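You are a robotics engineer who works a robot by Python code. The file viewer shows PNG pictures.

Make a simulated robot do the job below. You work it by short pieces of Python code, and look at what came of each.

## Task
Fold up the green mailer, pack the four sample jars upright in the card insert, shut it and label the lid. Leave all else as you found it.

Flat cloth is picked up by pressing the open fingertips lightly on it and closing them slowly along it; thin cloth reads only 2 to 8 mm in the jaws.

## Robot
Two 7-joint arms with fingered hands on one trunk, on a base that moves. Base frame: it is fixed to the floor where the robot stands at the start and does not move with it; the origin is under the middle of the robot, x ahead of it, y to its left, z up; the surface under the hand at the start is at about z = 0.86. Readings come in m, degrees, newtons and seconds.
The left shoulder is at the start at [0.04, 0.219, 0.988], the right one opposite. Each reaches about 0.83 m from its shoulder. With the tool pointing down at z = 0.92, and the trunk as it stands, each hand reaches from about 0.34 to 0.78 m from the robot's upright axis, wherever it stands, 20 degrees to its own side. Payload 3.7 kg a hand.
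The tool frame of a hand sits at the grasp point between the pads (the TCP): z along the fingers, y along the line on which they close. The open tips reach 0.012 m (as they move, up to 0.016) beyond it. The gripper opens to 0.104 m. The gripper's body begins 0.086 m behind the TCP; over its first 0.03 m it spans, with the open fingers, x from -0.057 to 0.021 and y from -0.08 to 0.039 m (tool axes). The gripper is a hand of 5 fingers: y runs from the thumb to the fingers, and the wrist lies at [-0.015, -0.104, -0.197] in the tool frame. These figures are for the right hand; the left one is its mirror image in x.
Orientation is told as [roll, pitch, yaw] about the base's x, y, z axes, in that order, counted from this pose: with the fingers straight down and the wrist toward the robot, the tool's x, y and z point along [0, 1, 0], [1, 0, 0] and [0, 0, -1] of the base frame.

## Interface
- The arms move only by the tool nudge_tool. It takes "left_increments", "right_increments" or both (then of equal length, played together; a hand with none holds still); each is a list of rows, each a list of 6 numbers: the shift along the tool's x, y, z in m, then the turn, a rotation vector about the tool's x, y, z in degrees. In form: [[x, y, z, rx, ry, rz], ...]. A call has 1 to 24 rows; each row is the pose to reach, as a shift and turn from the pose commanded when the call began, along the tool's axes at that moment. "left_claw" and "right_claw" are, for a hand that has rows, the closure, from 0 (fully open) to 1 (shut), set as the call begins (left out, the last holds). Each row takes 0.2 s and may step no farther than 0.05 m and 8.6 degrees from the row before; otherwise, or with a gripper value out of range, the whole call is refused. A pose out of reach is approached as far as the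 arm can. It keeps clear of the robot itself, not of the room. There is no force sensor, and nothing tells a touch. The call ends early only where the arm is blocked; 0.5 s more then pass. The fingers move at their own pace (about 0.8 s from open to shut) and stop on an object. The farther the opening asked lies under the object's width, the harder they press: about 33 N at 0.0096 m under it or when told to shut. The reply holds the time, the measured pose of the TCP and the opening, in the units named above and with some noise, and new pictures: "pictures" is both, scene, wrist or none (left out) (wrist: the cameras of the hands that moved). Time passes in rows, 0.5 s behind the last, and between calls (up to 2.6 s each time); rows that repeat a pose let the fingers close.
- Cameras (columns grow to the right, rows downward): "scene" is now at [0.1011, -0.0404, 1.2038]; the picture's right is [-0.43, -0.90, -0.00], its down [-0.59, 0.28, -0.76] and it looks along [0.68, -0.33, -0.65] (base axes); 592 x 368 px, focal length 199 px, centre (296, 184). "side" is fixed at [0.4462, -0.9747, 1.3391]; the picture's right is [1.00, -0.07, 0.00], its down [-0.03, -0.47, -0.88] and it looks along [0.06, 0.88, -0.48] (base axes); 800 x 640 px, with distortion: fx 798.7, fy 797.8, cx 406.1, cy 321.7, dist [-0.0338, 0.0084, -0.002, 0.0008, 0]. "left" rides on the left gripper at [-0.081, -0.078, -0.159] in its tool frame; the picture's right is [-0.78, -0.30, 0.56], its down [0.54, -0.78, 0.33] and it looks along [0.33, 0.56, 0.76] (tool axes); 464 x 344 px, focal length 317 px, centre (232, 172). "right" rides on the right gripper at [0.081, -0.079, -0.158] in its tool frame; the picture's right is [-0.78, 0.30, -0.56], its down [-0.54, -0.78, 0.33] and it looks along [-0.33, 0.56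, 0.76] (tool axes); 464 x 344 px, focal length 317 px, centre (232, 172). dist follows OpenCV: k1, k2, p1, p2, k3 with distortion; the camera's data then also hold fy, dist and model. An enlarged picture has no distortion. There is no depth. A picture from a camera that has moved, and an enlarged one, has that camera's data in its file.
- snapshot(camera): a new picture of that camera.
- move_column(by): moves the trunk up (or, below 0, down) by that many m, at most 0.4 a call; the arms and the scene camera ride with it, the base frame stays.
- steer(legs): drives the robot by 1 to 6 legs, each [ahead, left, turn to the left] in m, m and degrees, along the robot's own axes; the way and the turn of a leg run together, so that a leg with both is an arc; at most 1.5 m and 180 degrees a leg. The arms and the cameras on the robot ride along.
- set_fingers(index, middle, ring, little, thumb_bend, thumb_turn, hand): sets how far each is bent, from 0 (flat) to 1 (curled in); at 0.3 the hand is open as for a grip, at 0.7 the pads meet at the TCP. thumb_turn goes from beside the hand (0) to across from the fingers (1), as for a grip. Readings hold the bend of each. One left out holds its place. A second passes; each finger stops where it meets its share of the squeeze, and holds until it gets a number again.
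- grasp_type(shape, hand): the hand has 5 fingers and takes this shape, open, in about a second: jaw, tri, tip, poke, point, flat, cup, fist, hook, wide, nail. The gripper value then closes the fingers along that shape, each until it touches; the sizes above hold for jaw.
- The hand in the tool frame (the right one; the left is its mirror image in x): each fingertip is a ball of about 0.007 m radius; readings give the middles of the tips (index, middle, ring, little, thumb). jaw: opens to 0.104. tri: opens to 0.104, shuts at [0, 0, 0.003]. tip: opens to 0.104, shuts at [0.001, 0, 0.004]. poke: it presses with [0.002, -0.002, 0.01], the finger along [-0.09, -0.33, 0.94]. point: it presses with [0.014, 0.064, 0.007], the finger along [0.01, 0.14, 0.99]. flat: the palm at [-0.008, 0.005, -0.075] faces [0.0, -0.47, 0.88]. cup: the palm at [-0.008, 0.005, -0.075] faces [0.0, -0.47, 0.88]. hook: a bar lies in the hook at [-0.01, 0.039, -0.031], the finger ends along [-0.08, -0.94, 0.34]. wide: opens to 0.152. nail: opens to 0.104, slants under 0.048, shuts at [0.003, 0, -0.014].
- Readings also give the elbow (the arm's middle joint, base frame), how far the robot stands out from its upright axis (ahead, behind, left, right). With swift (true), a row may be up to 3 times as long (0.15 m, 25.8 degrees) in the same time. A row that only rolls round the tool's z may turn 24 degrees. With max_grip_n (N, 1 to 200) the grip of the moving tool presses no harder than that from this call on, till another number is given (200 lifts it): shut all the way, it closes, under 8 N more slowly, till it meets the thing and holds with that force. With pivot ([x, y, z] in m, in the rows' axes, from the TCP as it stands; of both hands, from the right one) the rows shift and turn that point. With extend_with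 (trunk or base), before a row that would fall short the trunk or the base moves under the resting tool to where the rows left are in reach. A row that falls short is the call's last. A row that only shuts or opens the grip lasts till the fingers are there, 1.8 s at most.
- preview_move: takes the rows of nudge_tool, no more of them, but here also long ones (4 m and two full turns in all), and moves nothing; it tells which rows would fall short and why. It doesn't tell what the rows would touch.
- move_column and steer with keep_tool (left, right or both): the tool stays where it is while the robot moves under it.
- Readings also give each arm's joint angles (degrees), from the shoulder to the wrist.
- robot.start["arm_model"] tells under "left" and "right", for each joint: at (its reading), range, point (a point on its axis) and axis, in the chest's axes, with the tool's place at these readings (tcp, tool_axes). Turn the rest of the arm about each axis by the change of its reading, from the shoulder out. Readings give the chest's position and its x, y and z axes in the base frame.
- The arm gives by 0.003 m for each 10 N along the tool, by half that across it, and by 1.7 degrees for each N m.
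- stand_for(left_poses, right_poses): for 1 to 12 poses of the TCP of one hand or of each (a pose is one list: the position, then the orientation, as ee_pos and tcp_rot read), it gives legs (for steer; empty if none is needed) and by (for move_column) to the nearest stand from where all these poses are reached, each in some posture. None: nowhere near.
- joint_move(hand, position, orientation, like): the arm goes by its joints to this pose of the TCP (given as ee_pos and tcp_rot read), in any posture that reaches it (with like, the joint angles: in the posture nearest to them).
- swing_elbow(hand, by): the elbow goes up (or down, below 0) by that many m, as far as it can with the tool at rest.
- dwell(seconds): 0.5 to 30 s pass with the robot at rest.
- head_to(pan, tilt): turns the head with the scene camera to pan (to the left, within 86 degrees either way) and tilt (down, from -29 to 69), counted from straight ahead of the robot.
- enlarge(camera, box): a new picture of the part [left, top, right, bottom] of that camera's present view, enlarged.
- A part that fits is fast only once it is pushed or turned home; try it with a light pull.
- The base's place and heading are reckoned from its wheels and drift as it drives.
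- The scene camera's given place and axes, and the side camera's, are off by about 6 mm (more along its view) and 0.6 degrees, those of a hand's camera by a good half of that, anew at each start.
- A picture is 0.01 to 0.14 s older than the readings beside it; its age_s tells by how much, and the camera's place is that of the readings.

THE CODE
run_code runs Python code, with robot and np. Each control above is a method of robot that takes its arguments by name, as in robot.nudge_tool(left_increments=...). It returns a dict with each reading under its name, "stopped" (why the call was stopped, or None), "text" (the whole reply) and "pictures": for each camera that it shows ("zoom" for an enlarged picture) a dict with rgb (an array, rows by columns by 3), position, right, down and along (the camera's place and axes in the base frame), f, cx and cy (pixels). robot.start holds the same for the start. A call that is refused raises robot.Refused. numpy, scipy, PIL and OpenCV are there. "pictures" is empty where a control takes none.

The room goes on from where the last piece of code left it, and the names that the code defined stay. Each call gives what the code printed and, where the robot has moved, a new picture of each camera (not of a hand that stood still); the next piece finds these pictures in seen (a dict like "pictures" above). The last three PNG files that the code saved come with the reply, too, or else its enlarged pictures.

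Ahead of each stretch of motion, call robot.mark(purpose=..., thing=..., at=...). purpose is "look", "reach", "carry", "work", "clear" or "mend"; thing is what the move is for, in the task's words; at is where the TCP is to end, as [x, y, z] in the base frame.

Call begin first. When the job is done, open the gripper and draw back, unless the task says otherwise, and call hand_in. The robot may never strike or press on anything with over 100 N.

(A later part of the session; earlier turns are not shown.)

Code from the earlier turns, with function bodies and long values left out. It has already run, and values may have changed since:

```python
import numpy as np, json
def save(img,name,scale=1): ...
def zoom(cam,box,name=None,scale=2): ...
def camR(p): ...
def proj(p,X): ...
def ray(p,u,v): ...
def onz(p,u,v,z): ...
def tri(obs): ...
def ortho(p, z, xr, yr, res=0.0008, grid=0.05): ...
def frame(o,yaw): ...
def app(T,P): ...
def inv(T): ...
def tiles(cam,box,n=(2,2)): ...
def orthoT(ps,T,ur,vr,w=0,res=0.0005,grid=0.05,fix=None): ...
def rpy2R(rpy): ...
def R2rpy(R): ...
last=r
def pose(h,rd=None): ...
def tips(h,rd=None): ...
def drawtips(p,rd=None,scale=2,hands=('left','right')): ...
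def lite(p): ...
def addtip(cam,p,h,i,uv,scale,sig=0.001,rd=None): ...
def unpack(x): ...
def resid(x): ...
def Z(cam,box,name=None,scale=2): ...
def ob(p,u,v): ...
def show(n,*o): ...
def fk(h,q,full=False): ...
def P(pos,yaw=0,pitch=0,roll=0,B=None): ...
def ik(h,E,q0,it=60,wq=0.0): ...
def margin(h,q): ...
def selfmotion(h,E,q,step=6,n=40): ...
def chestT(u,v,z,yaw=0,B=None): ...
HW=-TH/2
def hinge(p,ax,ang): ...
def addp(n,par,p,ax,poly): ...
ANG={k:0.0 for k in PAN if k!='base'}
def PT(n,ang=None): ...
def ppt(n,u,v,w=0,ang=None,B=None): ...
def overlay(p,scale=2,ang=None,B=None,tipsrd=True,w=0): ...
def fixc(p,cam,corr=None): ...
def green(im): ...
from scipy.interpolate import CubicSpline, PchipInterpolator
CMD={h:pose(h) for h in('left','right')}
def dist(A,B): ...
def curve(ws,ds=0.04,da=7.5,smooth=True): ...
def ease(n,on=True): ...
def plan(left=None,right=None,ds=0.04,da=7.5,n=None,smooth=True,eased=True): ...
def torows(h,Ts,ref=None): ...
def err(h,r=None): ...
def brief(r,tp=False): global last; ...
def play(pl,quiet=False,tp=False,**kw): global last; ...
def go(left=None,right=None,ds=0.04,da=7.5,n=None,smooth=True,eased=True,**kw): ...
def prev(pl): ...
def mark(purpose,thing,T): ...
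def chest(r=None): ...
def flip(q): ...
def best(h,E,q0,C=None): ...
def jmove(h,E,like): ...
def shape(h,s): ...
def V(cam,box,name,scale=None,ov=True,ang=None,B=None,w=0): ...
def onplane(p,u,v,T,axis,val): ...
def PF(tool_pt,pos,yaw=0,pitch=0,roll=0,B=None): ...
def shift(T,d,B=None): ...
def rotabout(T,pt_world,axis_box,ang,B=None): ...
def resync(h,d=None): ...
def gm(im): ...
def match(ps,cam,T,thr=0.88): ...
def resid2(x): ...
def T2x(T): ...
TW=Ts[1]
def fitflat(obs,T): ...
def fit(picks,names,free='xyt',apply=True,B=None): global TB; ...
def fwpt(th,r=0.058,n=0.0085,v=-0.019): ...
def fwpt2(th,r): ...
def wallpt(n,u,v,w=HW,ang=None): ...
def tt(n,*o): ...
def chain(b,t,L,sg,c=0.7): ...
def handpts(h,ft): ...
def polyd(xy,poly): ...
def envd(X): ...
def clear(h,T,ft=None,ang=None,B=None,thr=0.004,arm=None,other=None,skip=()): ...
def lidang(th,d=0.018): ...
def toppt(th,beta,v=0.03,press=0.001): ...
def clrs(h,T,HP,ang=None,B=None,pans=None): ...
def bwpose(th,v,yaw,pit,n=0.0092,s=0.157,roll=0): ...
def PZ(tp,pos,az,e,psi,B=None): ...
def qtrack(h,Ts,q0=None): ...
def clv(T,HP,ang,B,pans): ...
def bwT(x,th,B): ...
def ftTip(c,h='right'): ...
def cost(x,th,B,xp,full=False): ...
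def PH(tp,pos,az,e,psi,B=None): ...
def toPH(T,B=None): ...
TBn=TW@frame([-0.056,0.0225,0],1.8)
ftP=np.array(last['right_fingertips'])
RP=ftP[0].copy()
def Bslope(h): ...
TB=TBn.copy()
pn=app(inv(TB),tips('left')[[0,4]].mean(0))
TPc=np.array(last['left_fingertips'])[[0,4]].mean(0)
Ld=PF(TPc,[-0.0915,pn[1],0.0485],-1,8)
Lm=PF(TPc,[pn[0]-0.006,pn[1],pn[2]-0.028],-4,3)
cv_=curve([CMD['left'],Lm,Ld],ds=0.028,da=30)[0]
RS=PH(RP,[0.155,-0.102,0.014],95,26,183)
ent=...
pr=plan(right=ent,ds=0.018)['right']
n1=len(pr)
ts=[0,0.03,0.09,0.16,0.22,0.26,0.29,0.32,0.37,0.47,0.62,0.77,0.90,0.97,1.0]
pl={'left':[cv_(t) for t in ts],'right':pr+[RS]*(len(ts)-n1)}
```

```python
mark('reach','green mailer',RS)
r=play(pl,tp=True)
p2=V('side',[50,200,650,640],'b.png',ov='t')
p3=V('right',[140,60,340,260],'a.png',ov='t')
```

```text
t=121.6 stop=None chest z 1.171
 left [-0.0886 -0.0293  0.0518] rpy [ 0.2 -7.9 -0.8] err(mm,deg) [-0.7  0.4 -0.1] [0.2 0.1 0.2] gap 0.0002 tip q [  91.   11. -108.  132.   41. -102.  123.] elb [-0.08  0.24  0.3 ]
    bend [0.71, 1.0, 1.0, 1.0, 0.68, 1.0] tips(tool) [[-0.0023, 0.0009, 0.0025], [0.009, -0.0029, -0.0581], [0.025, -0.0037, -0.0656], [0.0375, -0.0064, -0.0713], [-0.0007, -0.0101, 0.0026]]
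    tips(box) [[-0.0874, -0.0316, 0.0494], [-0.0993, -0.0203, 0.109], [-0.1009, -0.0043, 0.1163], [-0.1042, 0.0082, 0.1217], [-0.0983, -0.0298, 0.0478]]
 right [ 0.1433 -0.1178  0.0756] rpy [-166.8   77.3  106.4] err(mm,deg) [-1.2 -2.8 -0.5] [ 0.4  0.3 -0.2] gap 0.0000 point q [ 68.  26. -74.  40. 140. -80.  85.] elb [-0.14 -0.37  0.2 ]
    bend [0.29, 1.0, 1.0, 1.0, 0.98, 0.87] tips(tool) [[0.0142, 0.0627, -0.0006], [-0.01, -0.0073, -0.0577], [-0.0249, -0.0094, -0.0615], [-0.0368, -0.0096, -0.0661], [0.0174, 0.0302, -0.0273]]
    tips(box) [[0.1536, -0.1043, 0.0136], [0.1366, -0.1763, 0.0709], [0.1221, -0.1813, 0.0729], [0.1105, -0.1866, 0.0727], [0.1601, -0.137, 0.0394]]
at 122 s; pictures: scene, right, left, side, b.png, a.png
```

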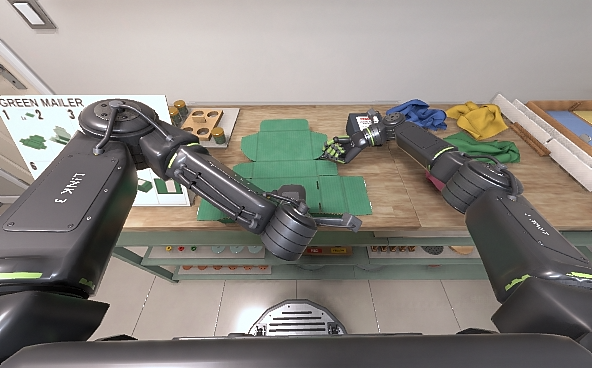

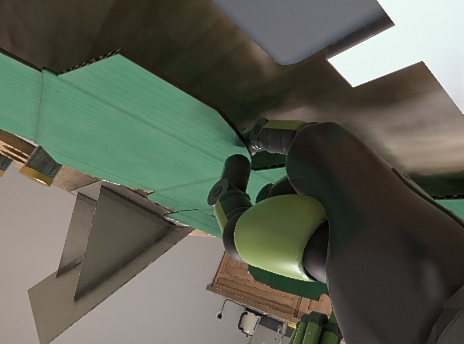

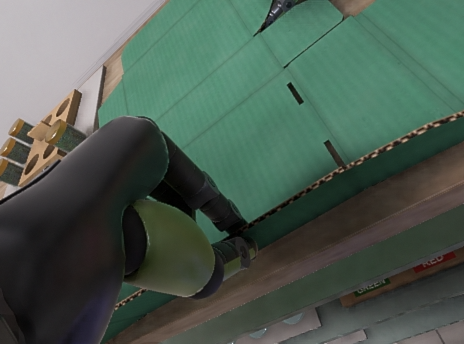

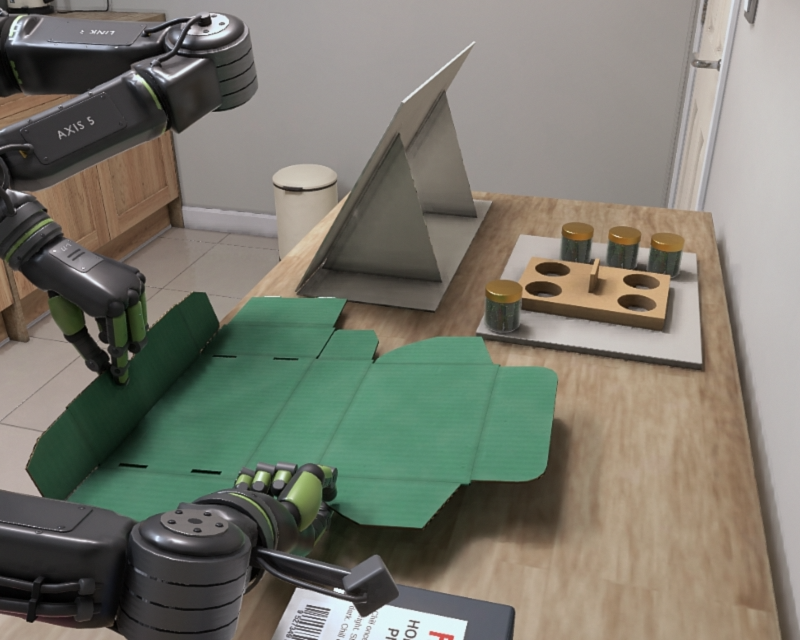

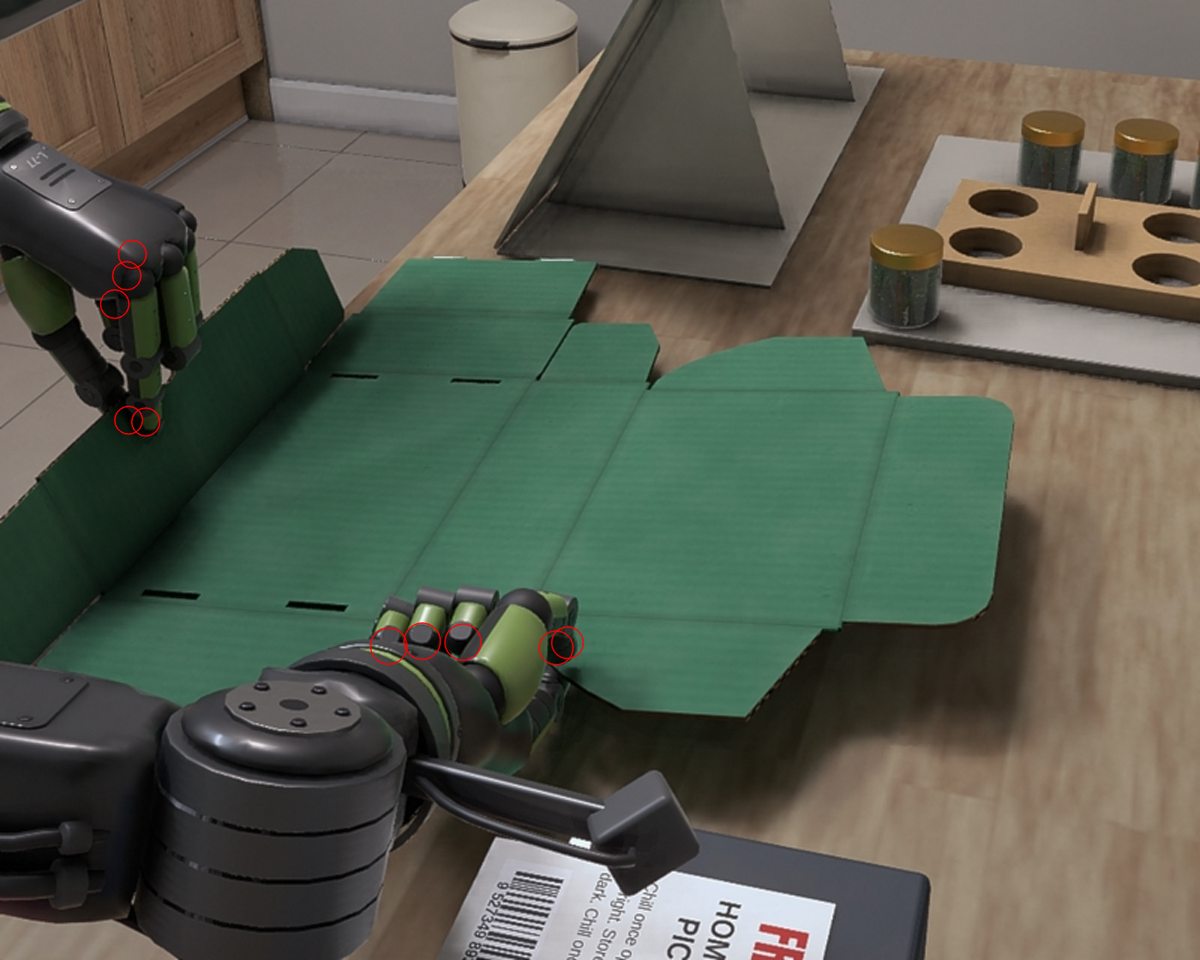

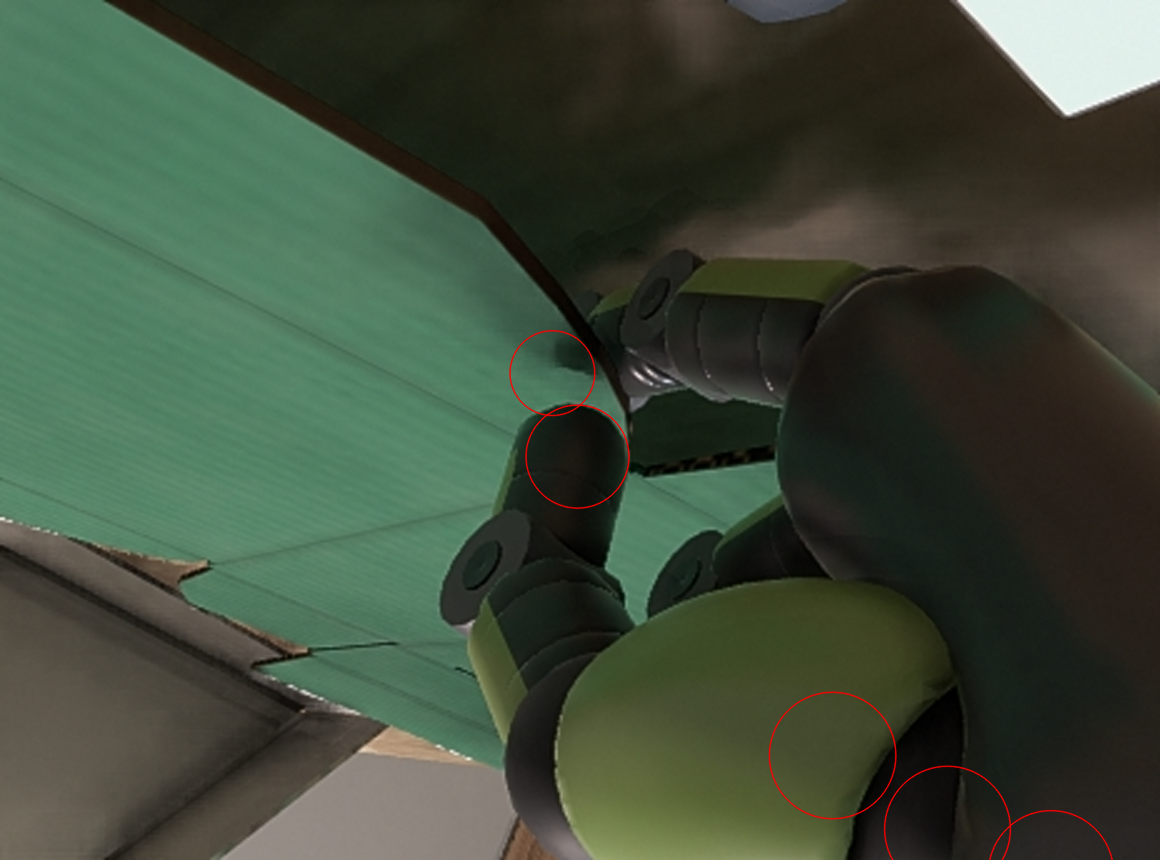

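```python
B0=TB@hinge([-0.0717,0,-0.0028],(0,1,0),-5.5)
pk=[(p2,317,606,'base',0.038,-0.1021,0),(p2,171,595,'base',-0.038,-0.1021,0),(p2,476,381,'base',0.038,0.1021,0),(p2,354,376,'base',-0.038,0.1021,0),
(p2,538,380,'base',0.0735,0.1065,0),(p2,820,630,'lid',0.2729,-0.0971,0),(p2,747,716,'lfR',0.2523,-0.1561,0),(p2,624,709,'lfR',0.2022,-0.1561,0),
(p2,841,629,'lid',0.2796,-0.0971,0),(p2,898,391,'lid',0.2796,0.0971,0),(p2,409,259,'iwL',-0.0659,0.2493,0),(p2,596,262,'iwL',0.0659,0.2493,0)]
TL,aL=fit(pk,['lid'],free='xyzrpt',apply=False,B=B0)
fc=app(inv(TB),app(TL,[-0.0717,0,-0.0028]));yw=T2x(inv(TB)@TL)[2];print(np.round(fc,4),yw,np.round(app(inv(TL),tips('right')[0]),4))
TB=TB@frame([fc[0]+0.0717,fc[1],0],0)@frame([-0.0717,0,0],yw)@frame([0.0717,0,0],0);print(np.round(T2x(inv(TW)@TB),4))
ftJ=np.array([[0.006,0.059,0.003],[-0.011,0.059,0.004],[-0.028,0.06,0],[-0.043,0.057,-0.019],[0,-0.06,0.002]]);ftJL=ftJ*[-1,1,1]
LJ=ftJL[:2].mean(0)
for u,pit in [(-0.02,12),(-0.03,14),(-0.035,18)]:
    T=PF(LJ,[u,-0.035,0.005],0,pit);b,m=best('left',T,last['left_joint angles'])
    print(u,pit,np.round(b),round(m))
    for th in (20,105,115,125,136):
        a={'fw':62,'bw':th,'lid':0.6*lidang(th)}
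        print('   ',th,clear('left',T,ftJL,ang=a,arm=b,thr=0.012,skip=('base',)))
```

```text
base {'x': np.float64(-0.0039), 'y': np.float64(0.0015), 'z': np.float64(-0.0003), 'r': np.float64(0.272), 'p': np.float64(-0.3223), 't': np.float64(-0.4535)} in TW [-0.0605  0.0239  1.3441] {'lid': 1.7} res mm [ 0.2 -0.1  0.1  0.1 -0.2 -1.2 -0.  -0.7 -0.7 -1.8  1.1 -1.  -0.3  2.1  0.7  1.9 -1.2 -0.3 -0.4 -0.1  0.   1.4  0.8  1. ]
[-0.0755  0.0021 -0.0038] -0.4558856324360947 [ 0.1588 -0.1046 -0.0082]
[-0.0599  0.0239  1.3441]
-0.02 12 [  94.    1. -125.  126.   36.  -95.  138.] 18
    20 table:index3+1,middle3+1,ring3+5; fw:palm+11,thumb1+10
    105 table:index3+1,middle3+1,ring3+5; fw:palm+11,thumb1+10
    115 table:index3+1,middle3+1,ring3+5; fw:palm+11,thumb1+10
    125 table:index3+1,middle3+1,ring3+5; fw:palm+11,thumb1+10
    136 table:index3+1,middle3+1,ring3+5; fw:palm+11,thumb1+10; lid:palm+9,middle1+12
-0.03 14 [  98.   -5. -129.  127.   38.  -95.  147.] 17
    20 table:index3+1,middle3+1,ring3+5; fw:palm+5
    105 table:index3+1,middle3+1,ring3+5; fw:palm+5
    115 table:index3+1,middle3+1,ring3+5; fw:palm+5
    125 table:index3+1,middle3+1,ring3+5; fw:palm+5
    136 table:index3+1,middle3+1,ring3+5; fw:palm+5
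-0.035 18 [  96.   -8. -132.  127.   36. -100.  150.] 15
    20 table:index3+1,middle3+1,ring3+5; fw:index1+10,palm-1,ring1+9,little1+5
    105 table:index3+1,middle3+1,ring3+5; fw:index1+10,palm-1,ring1+9,little1+5
    115 table:index3+1,middle3+1,ring3+5; fw:index1+10,palm-1,ring1+9,little1+5
    125 table:index3+1,middle3+1,ring3+5; fw:index1+10,palm-1,ring1+9,little1+5
    136 table:index3+1,middle3+1,ring3+5; fw:index1+10,palm-1,ring1+9,little1+5
at 122 s; pictures: none, as the robot has not moved
```

```python
H1=PF(LJ,[-0.025,-0.035,0.10],0,12)
mark('reach','green mailer',PF(LJ,[-0.025,-0.035,0.0],0,13))
pl=plan(left=[H1],ds=0.02);pl['left']=[CMD['left']]*2+pl['left']
play(pl,left_claw=0.0,max_grip_n=200)
r=shape('left','jaw')
ftJL=np.array(r['left_fingertips']);LJ=ftJL[:2].mean(0)
p2=V('side',[50,200,650,640],'b.png',ov=True,B=TB@hinge([-0.0717,0,-0.0028],(0,1,0),-5.9))
```

```text
t=124.3 stop=None chest z 1.170
 left [-0.0839 -0.0358  0.089 ] rpy [  0.2 -12.   -0. ] err(mm,deg) [-0.5  1.7 -2.2] [ 0.2 -0.   0. ] gap 0.1000 tip q [  94.    9. -104.  133.   44. -107.  124.] elb [-0.08  0.22  0.33]
 right [ 0.1483 -0.1184  0.0754] rpy [-166.8   77.3  107. ] err(mm,deg) [-0.8 -3.  -0.7] [ 0.4  0.3 -0.1] gap 0.0957 point q [ 68.  26. -74.  40. 140. -80.  85.] elb [-0.14 -0.37  0.2 ]
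t=125.2 stop=None chest z 1.170
 left [-0.0841 -0.0358  0.0888] rpy [  0.2 -11.9  -0. ] err(mm,deg) [-0.7  1.7 -2.4] [0.2 0.1 0. ] gap 0.0991 jaw q [  94.    9. -104.  134.   44. -107.  124.] elb [-0.08  0.22  0.33]
    bend [0.32, 0.34, 0.36, 0.38, 0.3, 0.97] tips(tool) [[-0.0055, 0.058, 0.0032], [0.0104, 0.0539, 0.0037], [0.0269, 0.0517, 0.0019], [0.0433, 0.0508, -0.016], [0.0007, -0.0597, 0.0019]]
    tips(box) [[-0.0267, -0.0413, 0.0976], [-0.0306, -0.0254, 0.0963], [-0.0332, -0.0089, 0.0977], [-0.0377, 0.0075, 0.1151], [-0.1422, -0.035, 0.0746]]
 right [ 0.1482 -0.1182  0.0754] rpy [-166.7   77.3  106.9] err(mm,deg) [-1.  -2.8 -0.7] [ 0.4  0.3 -0.3] gap 0.0000 point q [ 68.  26. -74.  40. 140. -80.  85.] elb [-0.14 -0.37  0.2 ]
    bend [0.29, 1.0, 1.0, 1.0, 0.98, 0.87] tips(tool) [[0.0136, 0.0628, -0.0006], [-0.01, -0.0073, -0.0577], [-0.0249, -0.0094, -0.0615], [-0.0368, -0.0096, -0.0661], [0.0174, 0.0302, -0.0273]]
    tips(box) [[0.1578, -0.1047, 0.0133], [0.1419, -0.1767, 0.0707], [0.1274, -0.1819, 0.0727], [0.1158, -0.1872, 0.0725], [0.1651, -0.1373, 0.0392]]
at 125 s; pictures: scene, left, side, b.png
```

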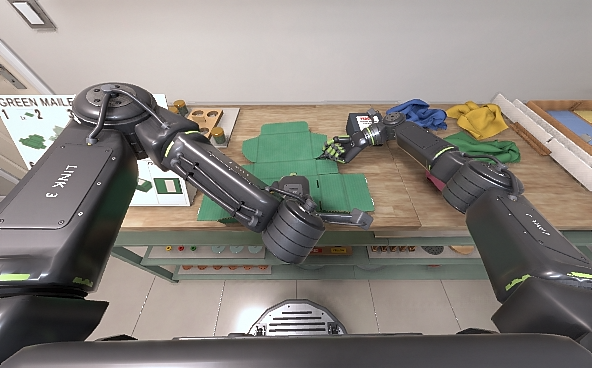

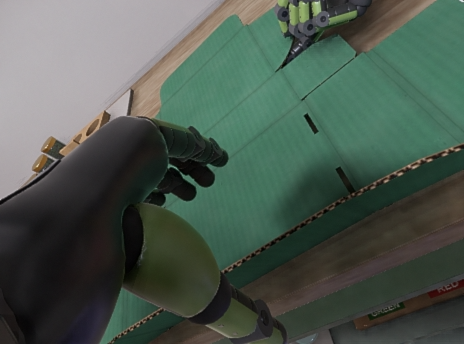

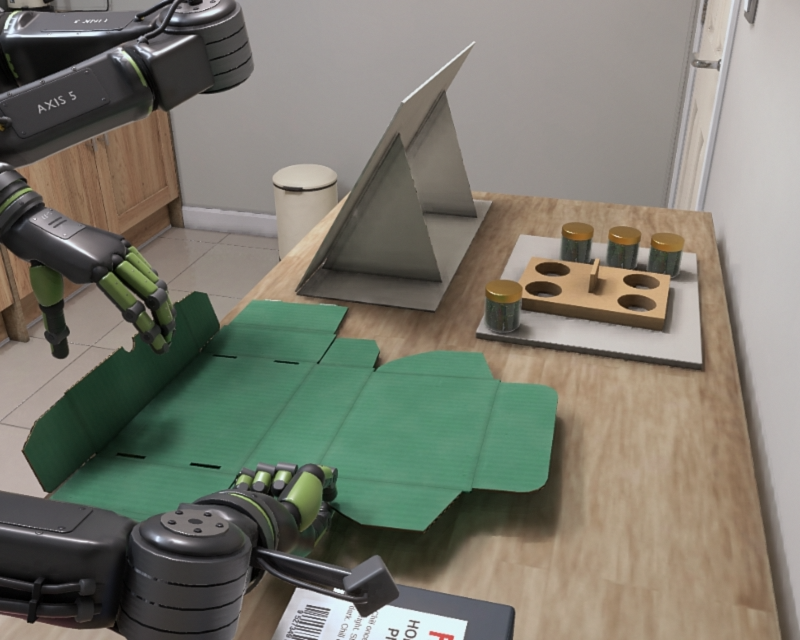

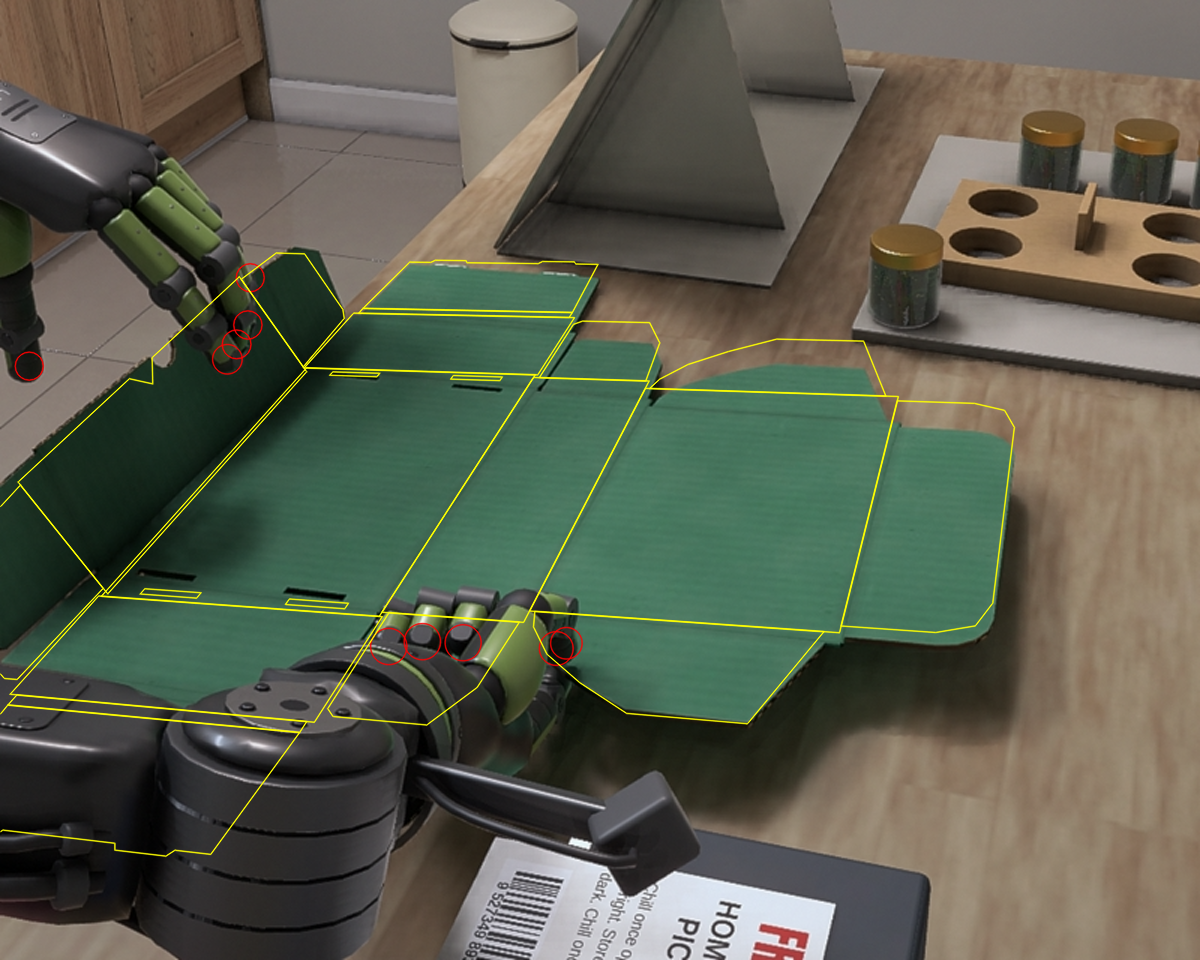

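```python
LJ=np.array([0.0025,0.059,0.0035])
HL=PF(LJ,[-0.025,-0.036,0.0005],0,13)
mark('work','green mailer',HL)
r=go(left=[PF(LJ,[-0.025,-0.036,0.025],0,13),HL],ds=0.018,tp=True)
p2=V('side',[50,200,650,640],'b.png',ov=True,ang={'bw':16,'fw':66})
p3=V('right',[140,60,340,260],'a.png',ov='t')
```

```text
t=127.3 stop=None chest z 1.174
 left [-0.0849 -0.0392 -0.0054] rpy [ -0.  -14.4   0.2] err(mm,deg) [-1.6 -0.7  4. ] [ 0.  -1.4  0.2] gap 0.1007 jaw q [  84.    5. -120.  126.   27. -105.  131.] elb [-0.08  0.2   0.27]
    bend [0.32, 0.29, 0.3, 0.31, 0.3, 0.97] tips(tool) [[-0.0064, 0.0582, 0.0018], [0.012, 0.0597, 0.0032], [0.0275, 0.0597, -0.001], [0.0427, 0.0569, -0.0182], [0.0007, -0.0597, 0.0019]]
    tips(box) [[-0.028, -0.0455, 0.0073], [-0.0263, -0.0271, 0.0063], [-0.0274, -0.0116, 0.0104], [-0.0344, 0.0036, 0.0264], [-0.1422, -0.0387, -0.0221]]
 right [ 0.1472 -0.1173  0.0769] rpy [-167.    77.5  106.8] err(mm,deg) [-2.  -1.9  0.8] [ 0.3  0.2 -0.1] gap 0.0000 point q [ 68.  26. -74.  39. 139. -80.  84.] elb [-0.13 -0.37  0.2 ]
    bend [0.26, 1.0, 1.0, 1.0, 0.98, 0.87] tips(tool) [[0.0155, 0.066, -0.0011], [-0.01, -0.0073, -0.0577], [-0.0249, -0.0094, -0.0615], [-0.0368, -0.0096, -0.0661], [0.0174, 0.0302, -0.0273]]
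    tips(box) [[0.1586, -0.1036, 0.0115], [0.1411, -0.1758, 0.0723], [0.1266, -0.181, 0.0743], [0.115, -0.1864, 0.0741], [0.1642, -0.1364, 0.0408]]
at 127 s; pictures: scene, left, side, b.png, a.png
```

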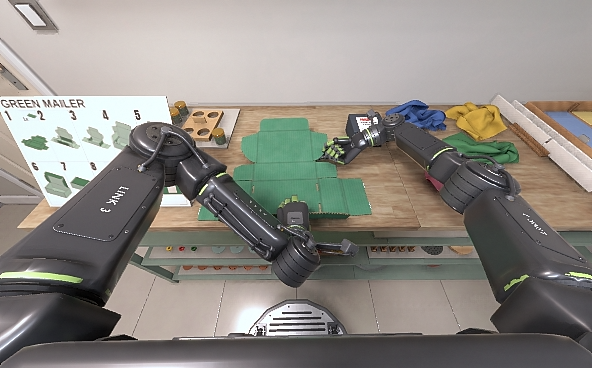

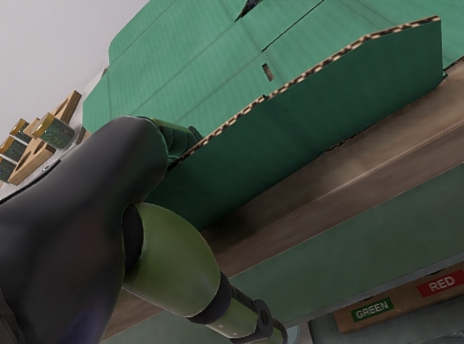

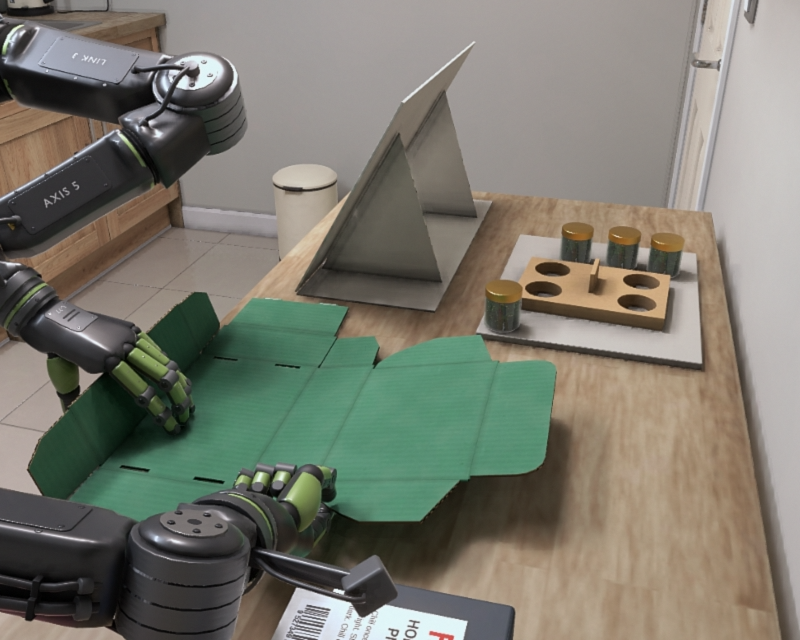

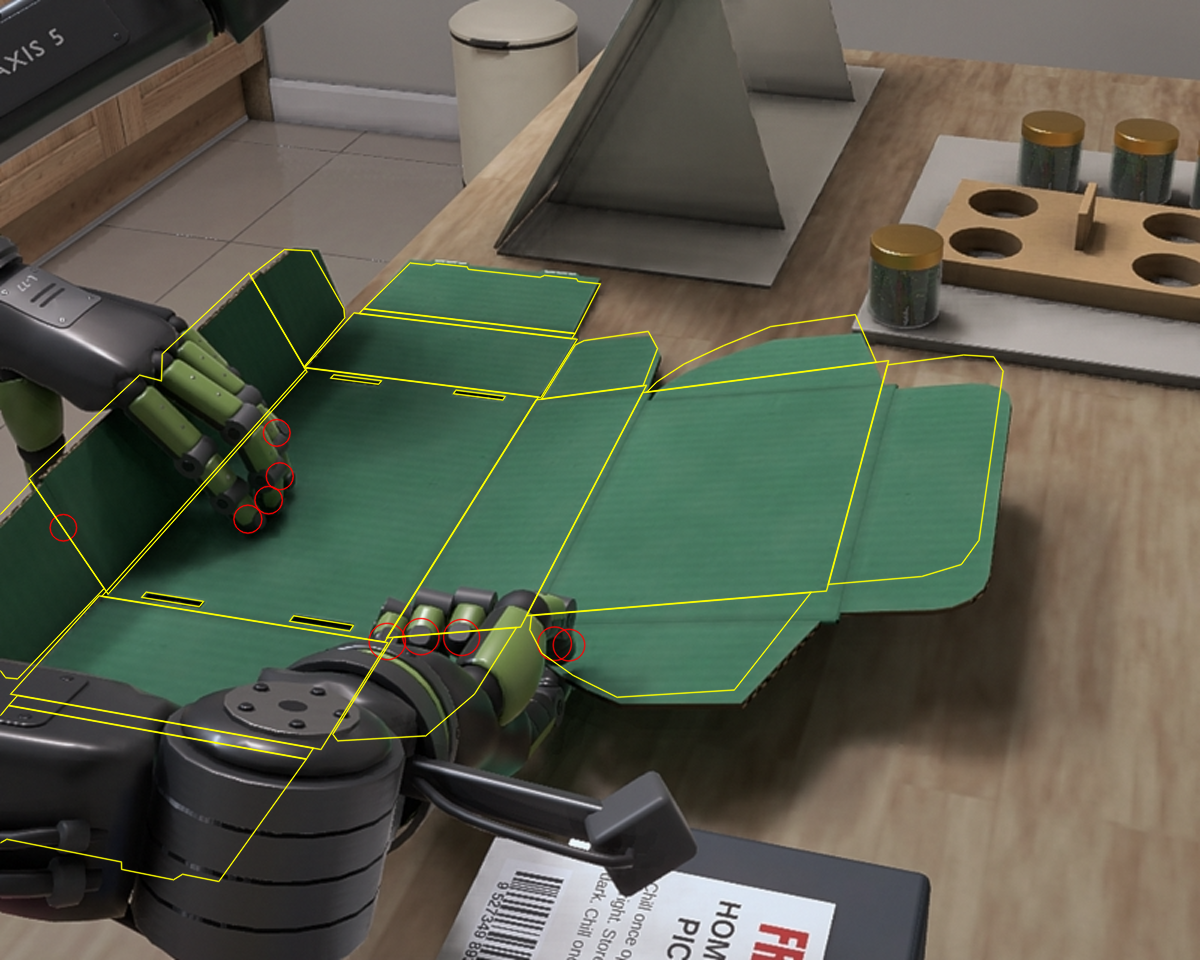

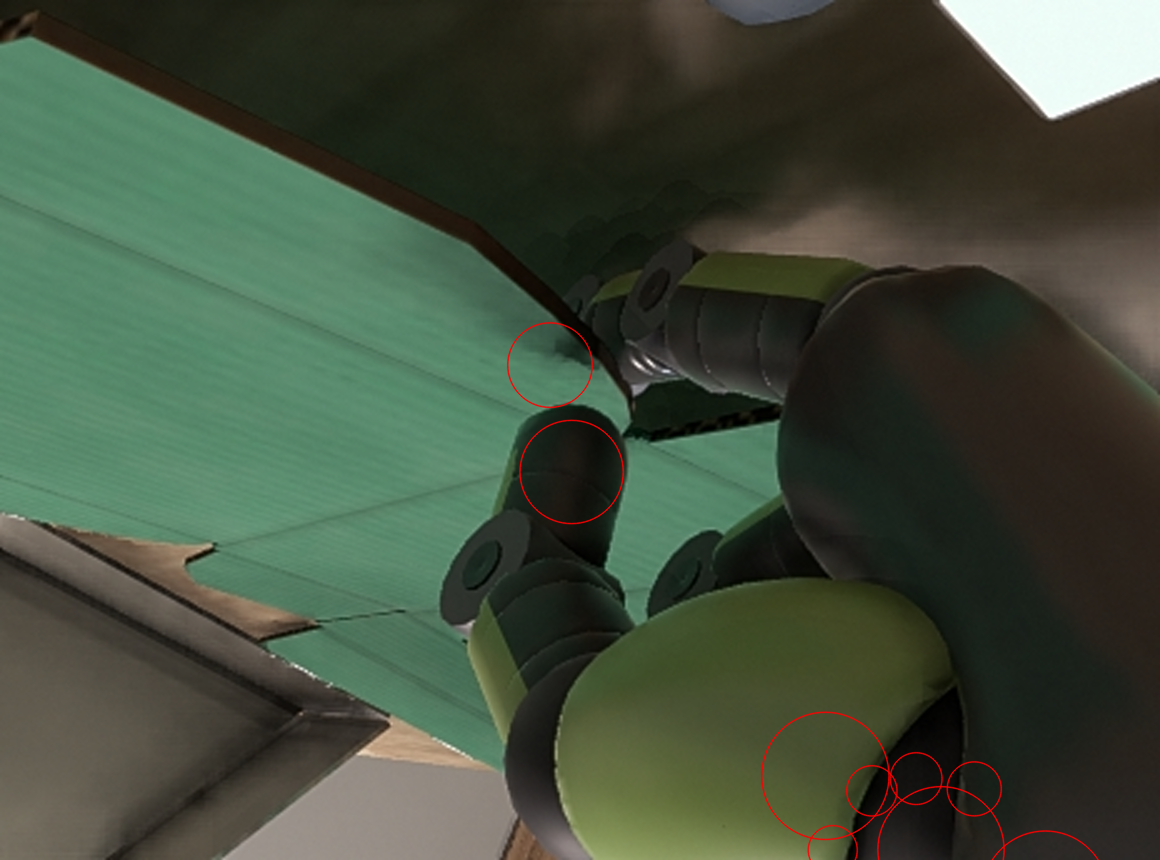

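```python
ANG['fw']=67
tab={15:(95,26,183,157,-102),30:(89,24,162,155,-100),45:(81,22,143,153,-99),60:(75,19,126,152,-99),75:(70,16,110,151,-99),90:(66,11,96,150,-99),105:(63,7,81,150,-99),120:(59,6,65,151,-99),136:(56,5,48,153,-99)}
ks=sorted(tab);ip=PchipInterpolator(ks,np.array([tab[k] for k in ks],float))
def bwP(th,defl=0.004):
    az,e,psi,s,v=ip(th);a={'bw':th,'lid':0.5*lidang(th)}
    return PH(RP,app(PT('lid',a),[s/1000,v/1000,HW-0.0084+defl]),az,e,psi),a
q=last['right_joint angles']
for th in [22,30,45,60,75,90,105,120,128,136]:
    T,a=bwP(th,0.004);ft=ftP.copy();ft[0,1]+=0.004;q,e=ik('right',inv(chest())@T,q)
    print(th,np.round(app(inv(TB)@T,RP),3),np.round(q),clear('right',T,ft,ang=a,arm=q,thr=0.006,other=('left',pose('left'),None)))
ths=np.r_[17,22,28,np.arange(35,91,6.9)];print(ths)
pl={'right':[bwP(t)[0] for t in ths]}
print([np.round(dist(a,b),3).tolist() for a,b in zip([CMD['right']]+pl['right'][:-1],pl['right'])])
prev({'right':[bwP(t)[0] for t in np.arange(20,137,6)]})
```

```text
22 [ 0.151 -0.101  0.027] [ 65.  31. -72.  50. 139. -74.  79.] lid:index3+0; lfR:index1+4,index2-6,index3-4
30 [ 0.146 -0.1    0.037] [ 63.  36. -70.  59. 138. -68.  72.] lid:index3-0; lfR:index1+4,index2-6,index3-4
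45 [ 0.132 -0.099  0.054] [ 56.  43. -66.  75. 136. -55.  60.] lid:index3-0; lfR:index1+5,index2-5,index3-4
60 [ 0.115 -0.099  0.067] [ 49.  48. -62.  86. 134. -46.  47.] bw:index3+6; lid:index3-0; lfR:index1+5,index2-5,index3-4
75 [ 0.096 -0.099  0.075] [ 42.  51. -57.  94. 133. -38.  32.] bw:index3+5; lid:index3-0; lfR:index1+5,index2-5,index3-4
90 [ 0.075 -0.099  0.077] [ 31.  51. -49.  98. 134. -33.  13.] bw:index3+4; lid:index3-0; lfR:index1+5,index2-5,index3-4
105 [ 0.055 -0.099  0.075] [ 21.  49. -41. 101. 134. -31.  -6.] bw:index3+4; lid:index3-0; lfR:index1+4,index2-5,index3-4
120 [ 0.034 -0.099  0.069] [ 12.  49. -36. 105. 130. -27. -22.] bw:index3+5; lid:index3-0; lfR:index1-1,index2-6,index3-4
128 [ 0.024 -0.099  0.064] [  8.  47. -32. 106. 128. -26. -30.] bw:index3+5; lid:index3-0; lfR:index1-3,index2-6,index3-3
136 [ 0.015 -0.099  0.057] [  4.  46. -29. 107. 126. -25. -39.] table:little2+4,little3+5; lid:index3-0; swR:little1+5,little2+2,little3+3; stR:little1+5,little2+1,little3+2; iwR:little2+1,little3+2; lfR:index1-5,index2-4,index3-2,thumb3+4
[17.  22.  28.  35.  41.9 48.8 55.7 62.6 69.5 76.4 83.3 90.2]
[[0.01, 2.639], [0.01, 6.585], [0.012, 7.605], [0.014, 8.491], [0.014, 8.063], [0.013, 7.709], [0.012, 7.427], [0.012, 7.307], [0.012, 7.225], [0.012, 6.936], [0.012, 6.633], [0.012, 6.7]]
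20 rows; every row is in reach
right fingertips at the last pose, as now bent (base frame): [[0.29, -0.379, 0.925], [0.218, -0.436, 0.899], [0.22, -0.448, 0.889], [0.222, -0.459, 0.881], [0.249, -0.398, 0.923]]
at 127 s; pictures: scene, side
```

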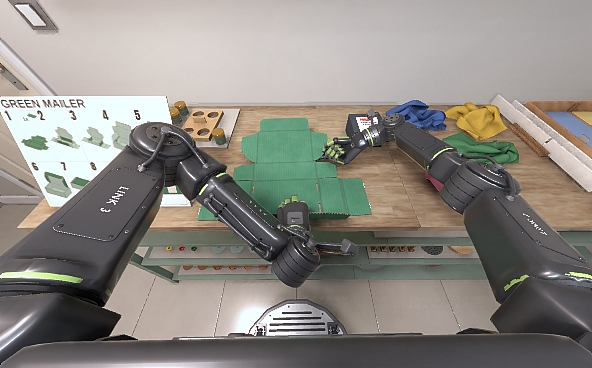

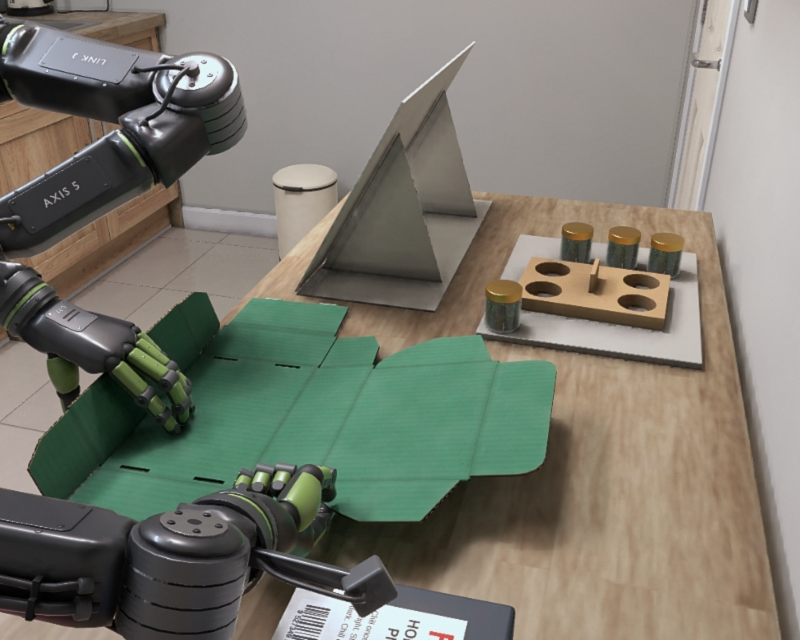

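```python
ths=[17,22,28,34.5,41,48,55,62,69,76,83,90]
pl={'right':[bwP(t,0.002)[0] for t in ths]}
mark('work','green mailer',pl['right'][-1])
r=play(pl,tp=True)
a=bwP(90)[1]
p2=V('side',[50,100,650,580],'b.png',ov=True,ang=a)
p1=V('scene',[190,70,420,250],'a.png',ov=True,ang=a)
```

```text
t=130.2 stop=None chest z 1.173
 left [-0.0832 -0.0386 -0.0045] rpy [ -0.1 -14.7   0.5] err(mm,deg) [ 0.1 -0.1  4.9] [-0.1 -1.7  0.4] gap 0.1013 jaw q [  84.    5. -120.  126.   27. -104.  131.] elb [-0.08  0.2   0.27]
    bend [0.32, 0.3, 0.3, 0.31, 0.3, 0.97] tips(tool) [[-0.0064, 0.0582, 0.0018], [0.0112, 0.06, 0.0036], [0.0275, 0.0597, -0.001], [0.0433, 0.0563, -0.0193], [0.0007, -0.0597, 0.0019]]
    tips(box) [[-0.0264, -0.0445, 0.0085], [-0.0243, -0.0269, 0.0072], [-0.0259, -0.0106, 0.0116], [-0.0339, 0.0051, 0.0284], [-0.1404, -0.0384, -0.0215]]
 right [ 0.0172 -0.1164  0.0767] rpy [85.1 11.4 12.8] err(mm,deg) [ 2.5 -2.5  0.7] [ 0.3  0.  -0.2] gap 0.0000 point q [ 32.  51. -49.  98. 134. -33.  14.] elb [-0.29 -0.48  0.13]
    bend [0.29, 1.0, 1.0, 1.0, 0.98, 0.87] tips(tool) [[0.0145, 0.0625, 0.0001], [-0.01, -0.0073, -0.0577], [-0.0249, -0.0094, -0.0615], [-0.0368, -0.0096, -0.0661], [0.0174, 0.0302, -0.0273]]
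    tips(box) [[0.0794, -0.101, 0.0785], [0.0221, -0.1751, 0.0732], [0.0184, -0.1812, 0.0594], [0.0172, -0.1872, 0.0482], [0.0555, -0.1341, 0.09]]
at 130 s; pictures: scene, right, side, b.png, a.png
```

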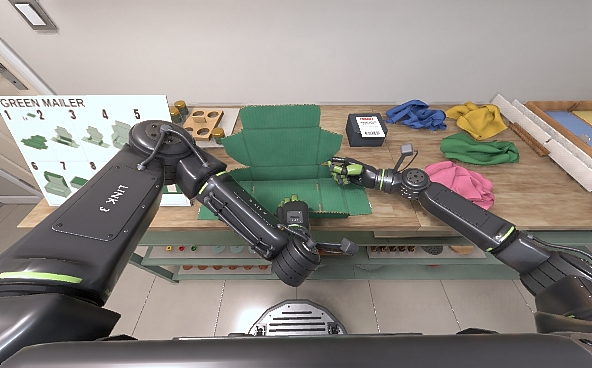

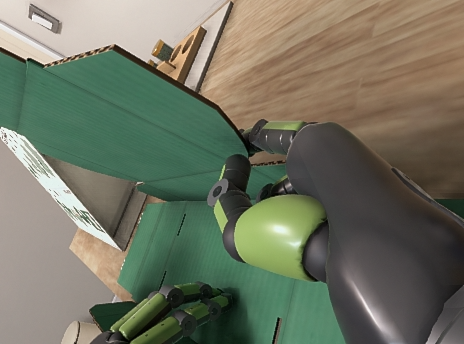

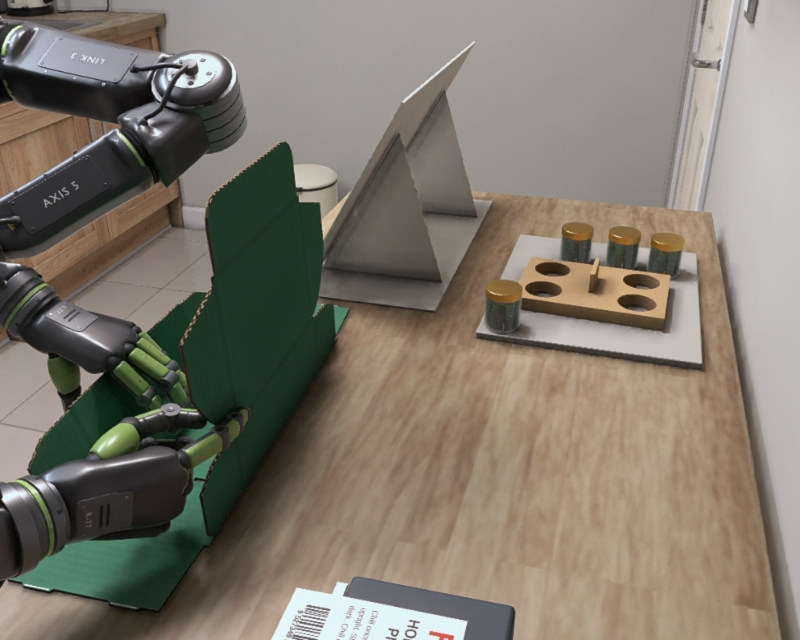

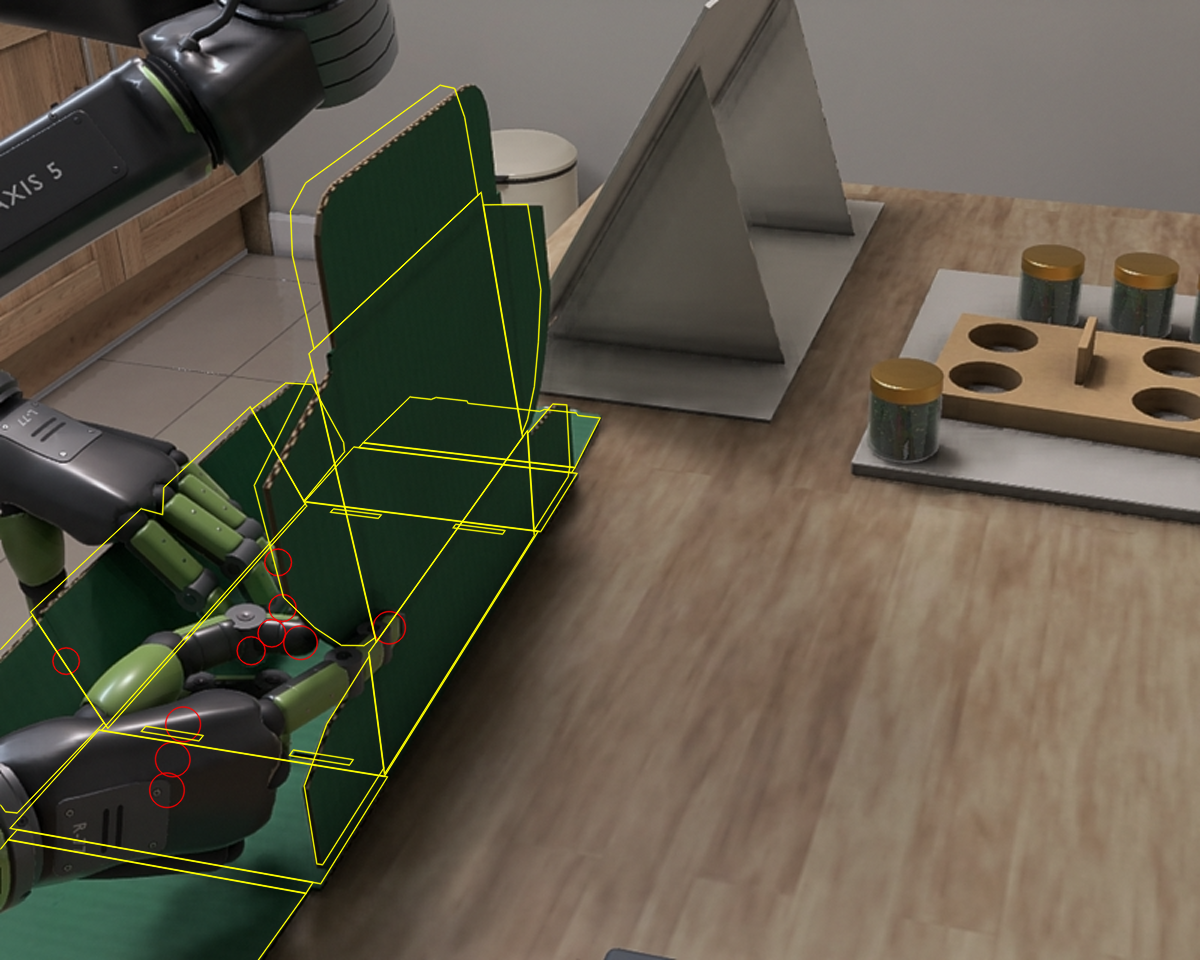

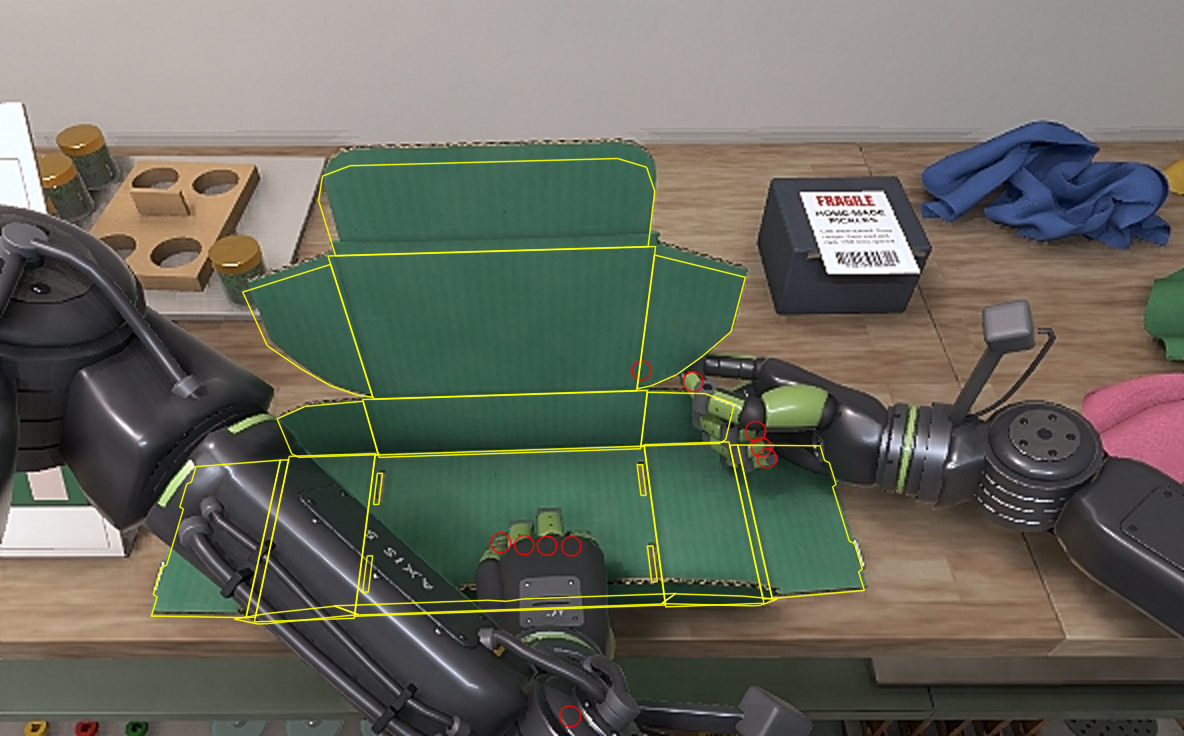

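```python
ql=last['left_joint angles']
for th in (115,120,125,130,134,138):
    a={'bw':th,'lid':4}
    print(th,clear('left',pose('left'),None,ang=a,arm=ql,thr=0.03,skip=('base','table','fw','feL','feR','swL','swR','stL','stR','iwL','iwR')))
def bwP(th,defl=0.002,lid=3):
    az,e,psi,s,v=ip(min(th,136));a={'bw':th,'lid':lid}
    return PH(RP,app(PT('lid',a),[s/1000,v/1000,HW-0.0084+defl]),az,e,psi),a
tab.update({120:(61,9,62,151,-100),136:(60,13,44,152,-100)});ip=PchipInterpolator(ks,np.array([tab[k] for k in ks],float))
for th in [105,120,128,136]:
    T,a=bwP(th,0.0);q,e=ik('right',inv(chest())@T,q)
    print(th,np.round(app(inv(TB)@T,RP),3),np.round(q),clear('right',T,ftP,ang=a,arm=q,thr=0.008,other=('left',pose('left'),None)))
```

```text
115 
120 tuck:forearm+21
125 tuck:forearm+9
130 tuck:forearm+3
134 tuck:forearm+0
138 lid:index1+21,palm+18,middle1+20,middle2+26,ring1+23,little1+23,little2+24,little3+30; tuck:forearm+2
105 [ 0.059 -0.099  0.077] [ 22.  49. -42. 100. 135. -31.  -6.] bw:index3+5; lid:index3+0; beR:index3+8; lfR:index1+7,index2+1,index3-0,thumb3+6
120 [ 0.039 -0.1    0.072] [ 18.  51. -39. 105. 128. -28. -19.] bw:index3+6; lid:index3+1; lfR:index1+5,index2+2,index3+0,thumb3+3
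128 [ 0.028 -0.1    0.067] [ 17.  53. -39. 107. 124. -27. -24.] bw:index3+7; lid:index3+1; lfR:index1+6,index2+4,index3+0,thumb3+0
136 [ 0.019 -0.1    0.06 ] [ 17.  54. -40. 109. 120. -25. -28.] bw:index3+7; lid:index3+1; lfR:index2+5,index3+0,thumb3-3
at 130 s; pictures: none, as the robot has not moved
```

```python
tab.update({120:(60,8,63,151,-100),136:(58,10,46,152,-100)});ip=PchipInterpolator(ks,np.array([tab[k] for k in ks],float))
ths=[95,102,109,116,123,129,133,135]
pl={'right':[bwP(t,0.002)[0] for t in ths]}
mark('work','green mailer',pl['right'][-1])
r=play(pl,tp=True)
a=bwP(135)[1]
p2=V('side',[0,150,500,550],'b.png',ov=True,ang=a)
```

```text
t=132.3 stop=None chest z 1.170
 left [-0.0832 -0.0388 -0.0044] rpy [ -0.  -14.7   0.4] err(mm,deg) [ 0.1 -0.3  5. ] [ 0.  -1.7  0.4] gap 0.1014 jaw q [  84.    5. -120.  126.   28. -104.  131.] elb [-0.08  0.2   0.27]
    bend [0.32, 0.3, 0.3, 0.31, 0.3, 0.97] tips(tool) [[-0.0064, 0.0582, 0.0018], [0.0112, 0.06, 0.0036], [0.0275, 0.0597, -0.001], [0.0433, 0.0563, -0.0193], [0.0007, -0.0597, 0.0019]]
    tips(box) [[-0.0264, -0.0449, 0.0086], [-0.0243, -0.0272, 0.0073], [-0.0259, -0.011, 0.0117], [-0.0339, 0.0048, 0.0285], [-0.1405, -0.0385, -0.0214]]
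 right [-0.0277 -0.1258  0.0228] rpy [ 53.2 -25.2  18.6] err(mm,deg) [ 0.  -1.6  0.3] [0.5 0.1 0.2] gap 0.0000 point q [ 11.  52. -35. 109. 122. -25. -30.] elb [-0.36 -0.48  0.11]
    bend [0.28, 1.0, 1.0, 1.0, 0.98, 0.87] tips(tool) [[0.0129, 0.0622, 0.0001], [-0.01, -0.0073, -0.0577], [-0.0249, -0.0094, -0.0615], [-0.0368, -0.0096, -0.0661], [0.0174, 0.0302, -0.0273]]
    tips(box) [[0.019, -0.1018, 0.0586], [-0.0281, -0.1809, 0.0437], [-0.0222, -0.1916, 0.0341], [-0.0162, -0.201, 0.0279], [-0.0104, -0.132, 0.0631]]
at 132 s; pictures: scene, right, side, b.png
```

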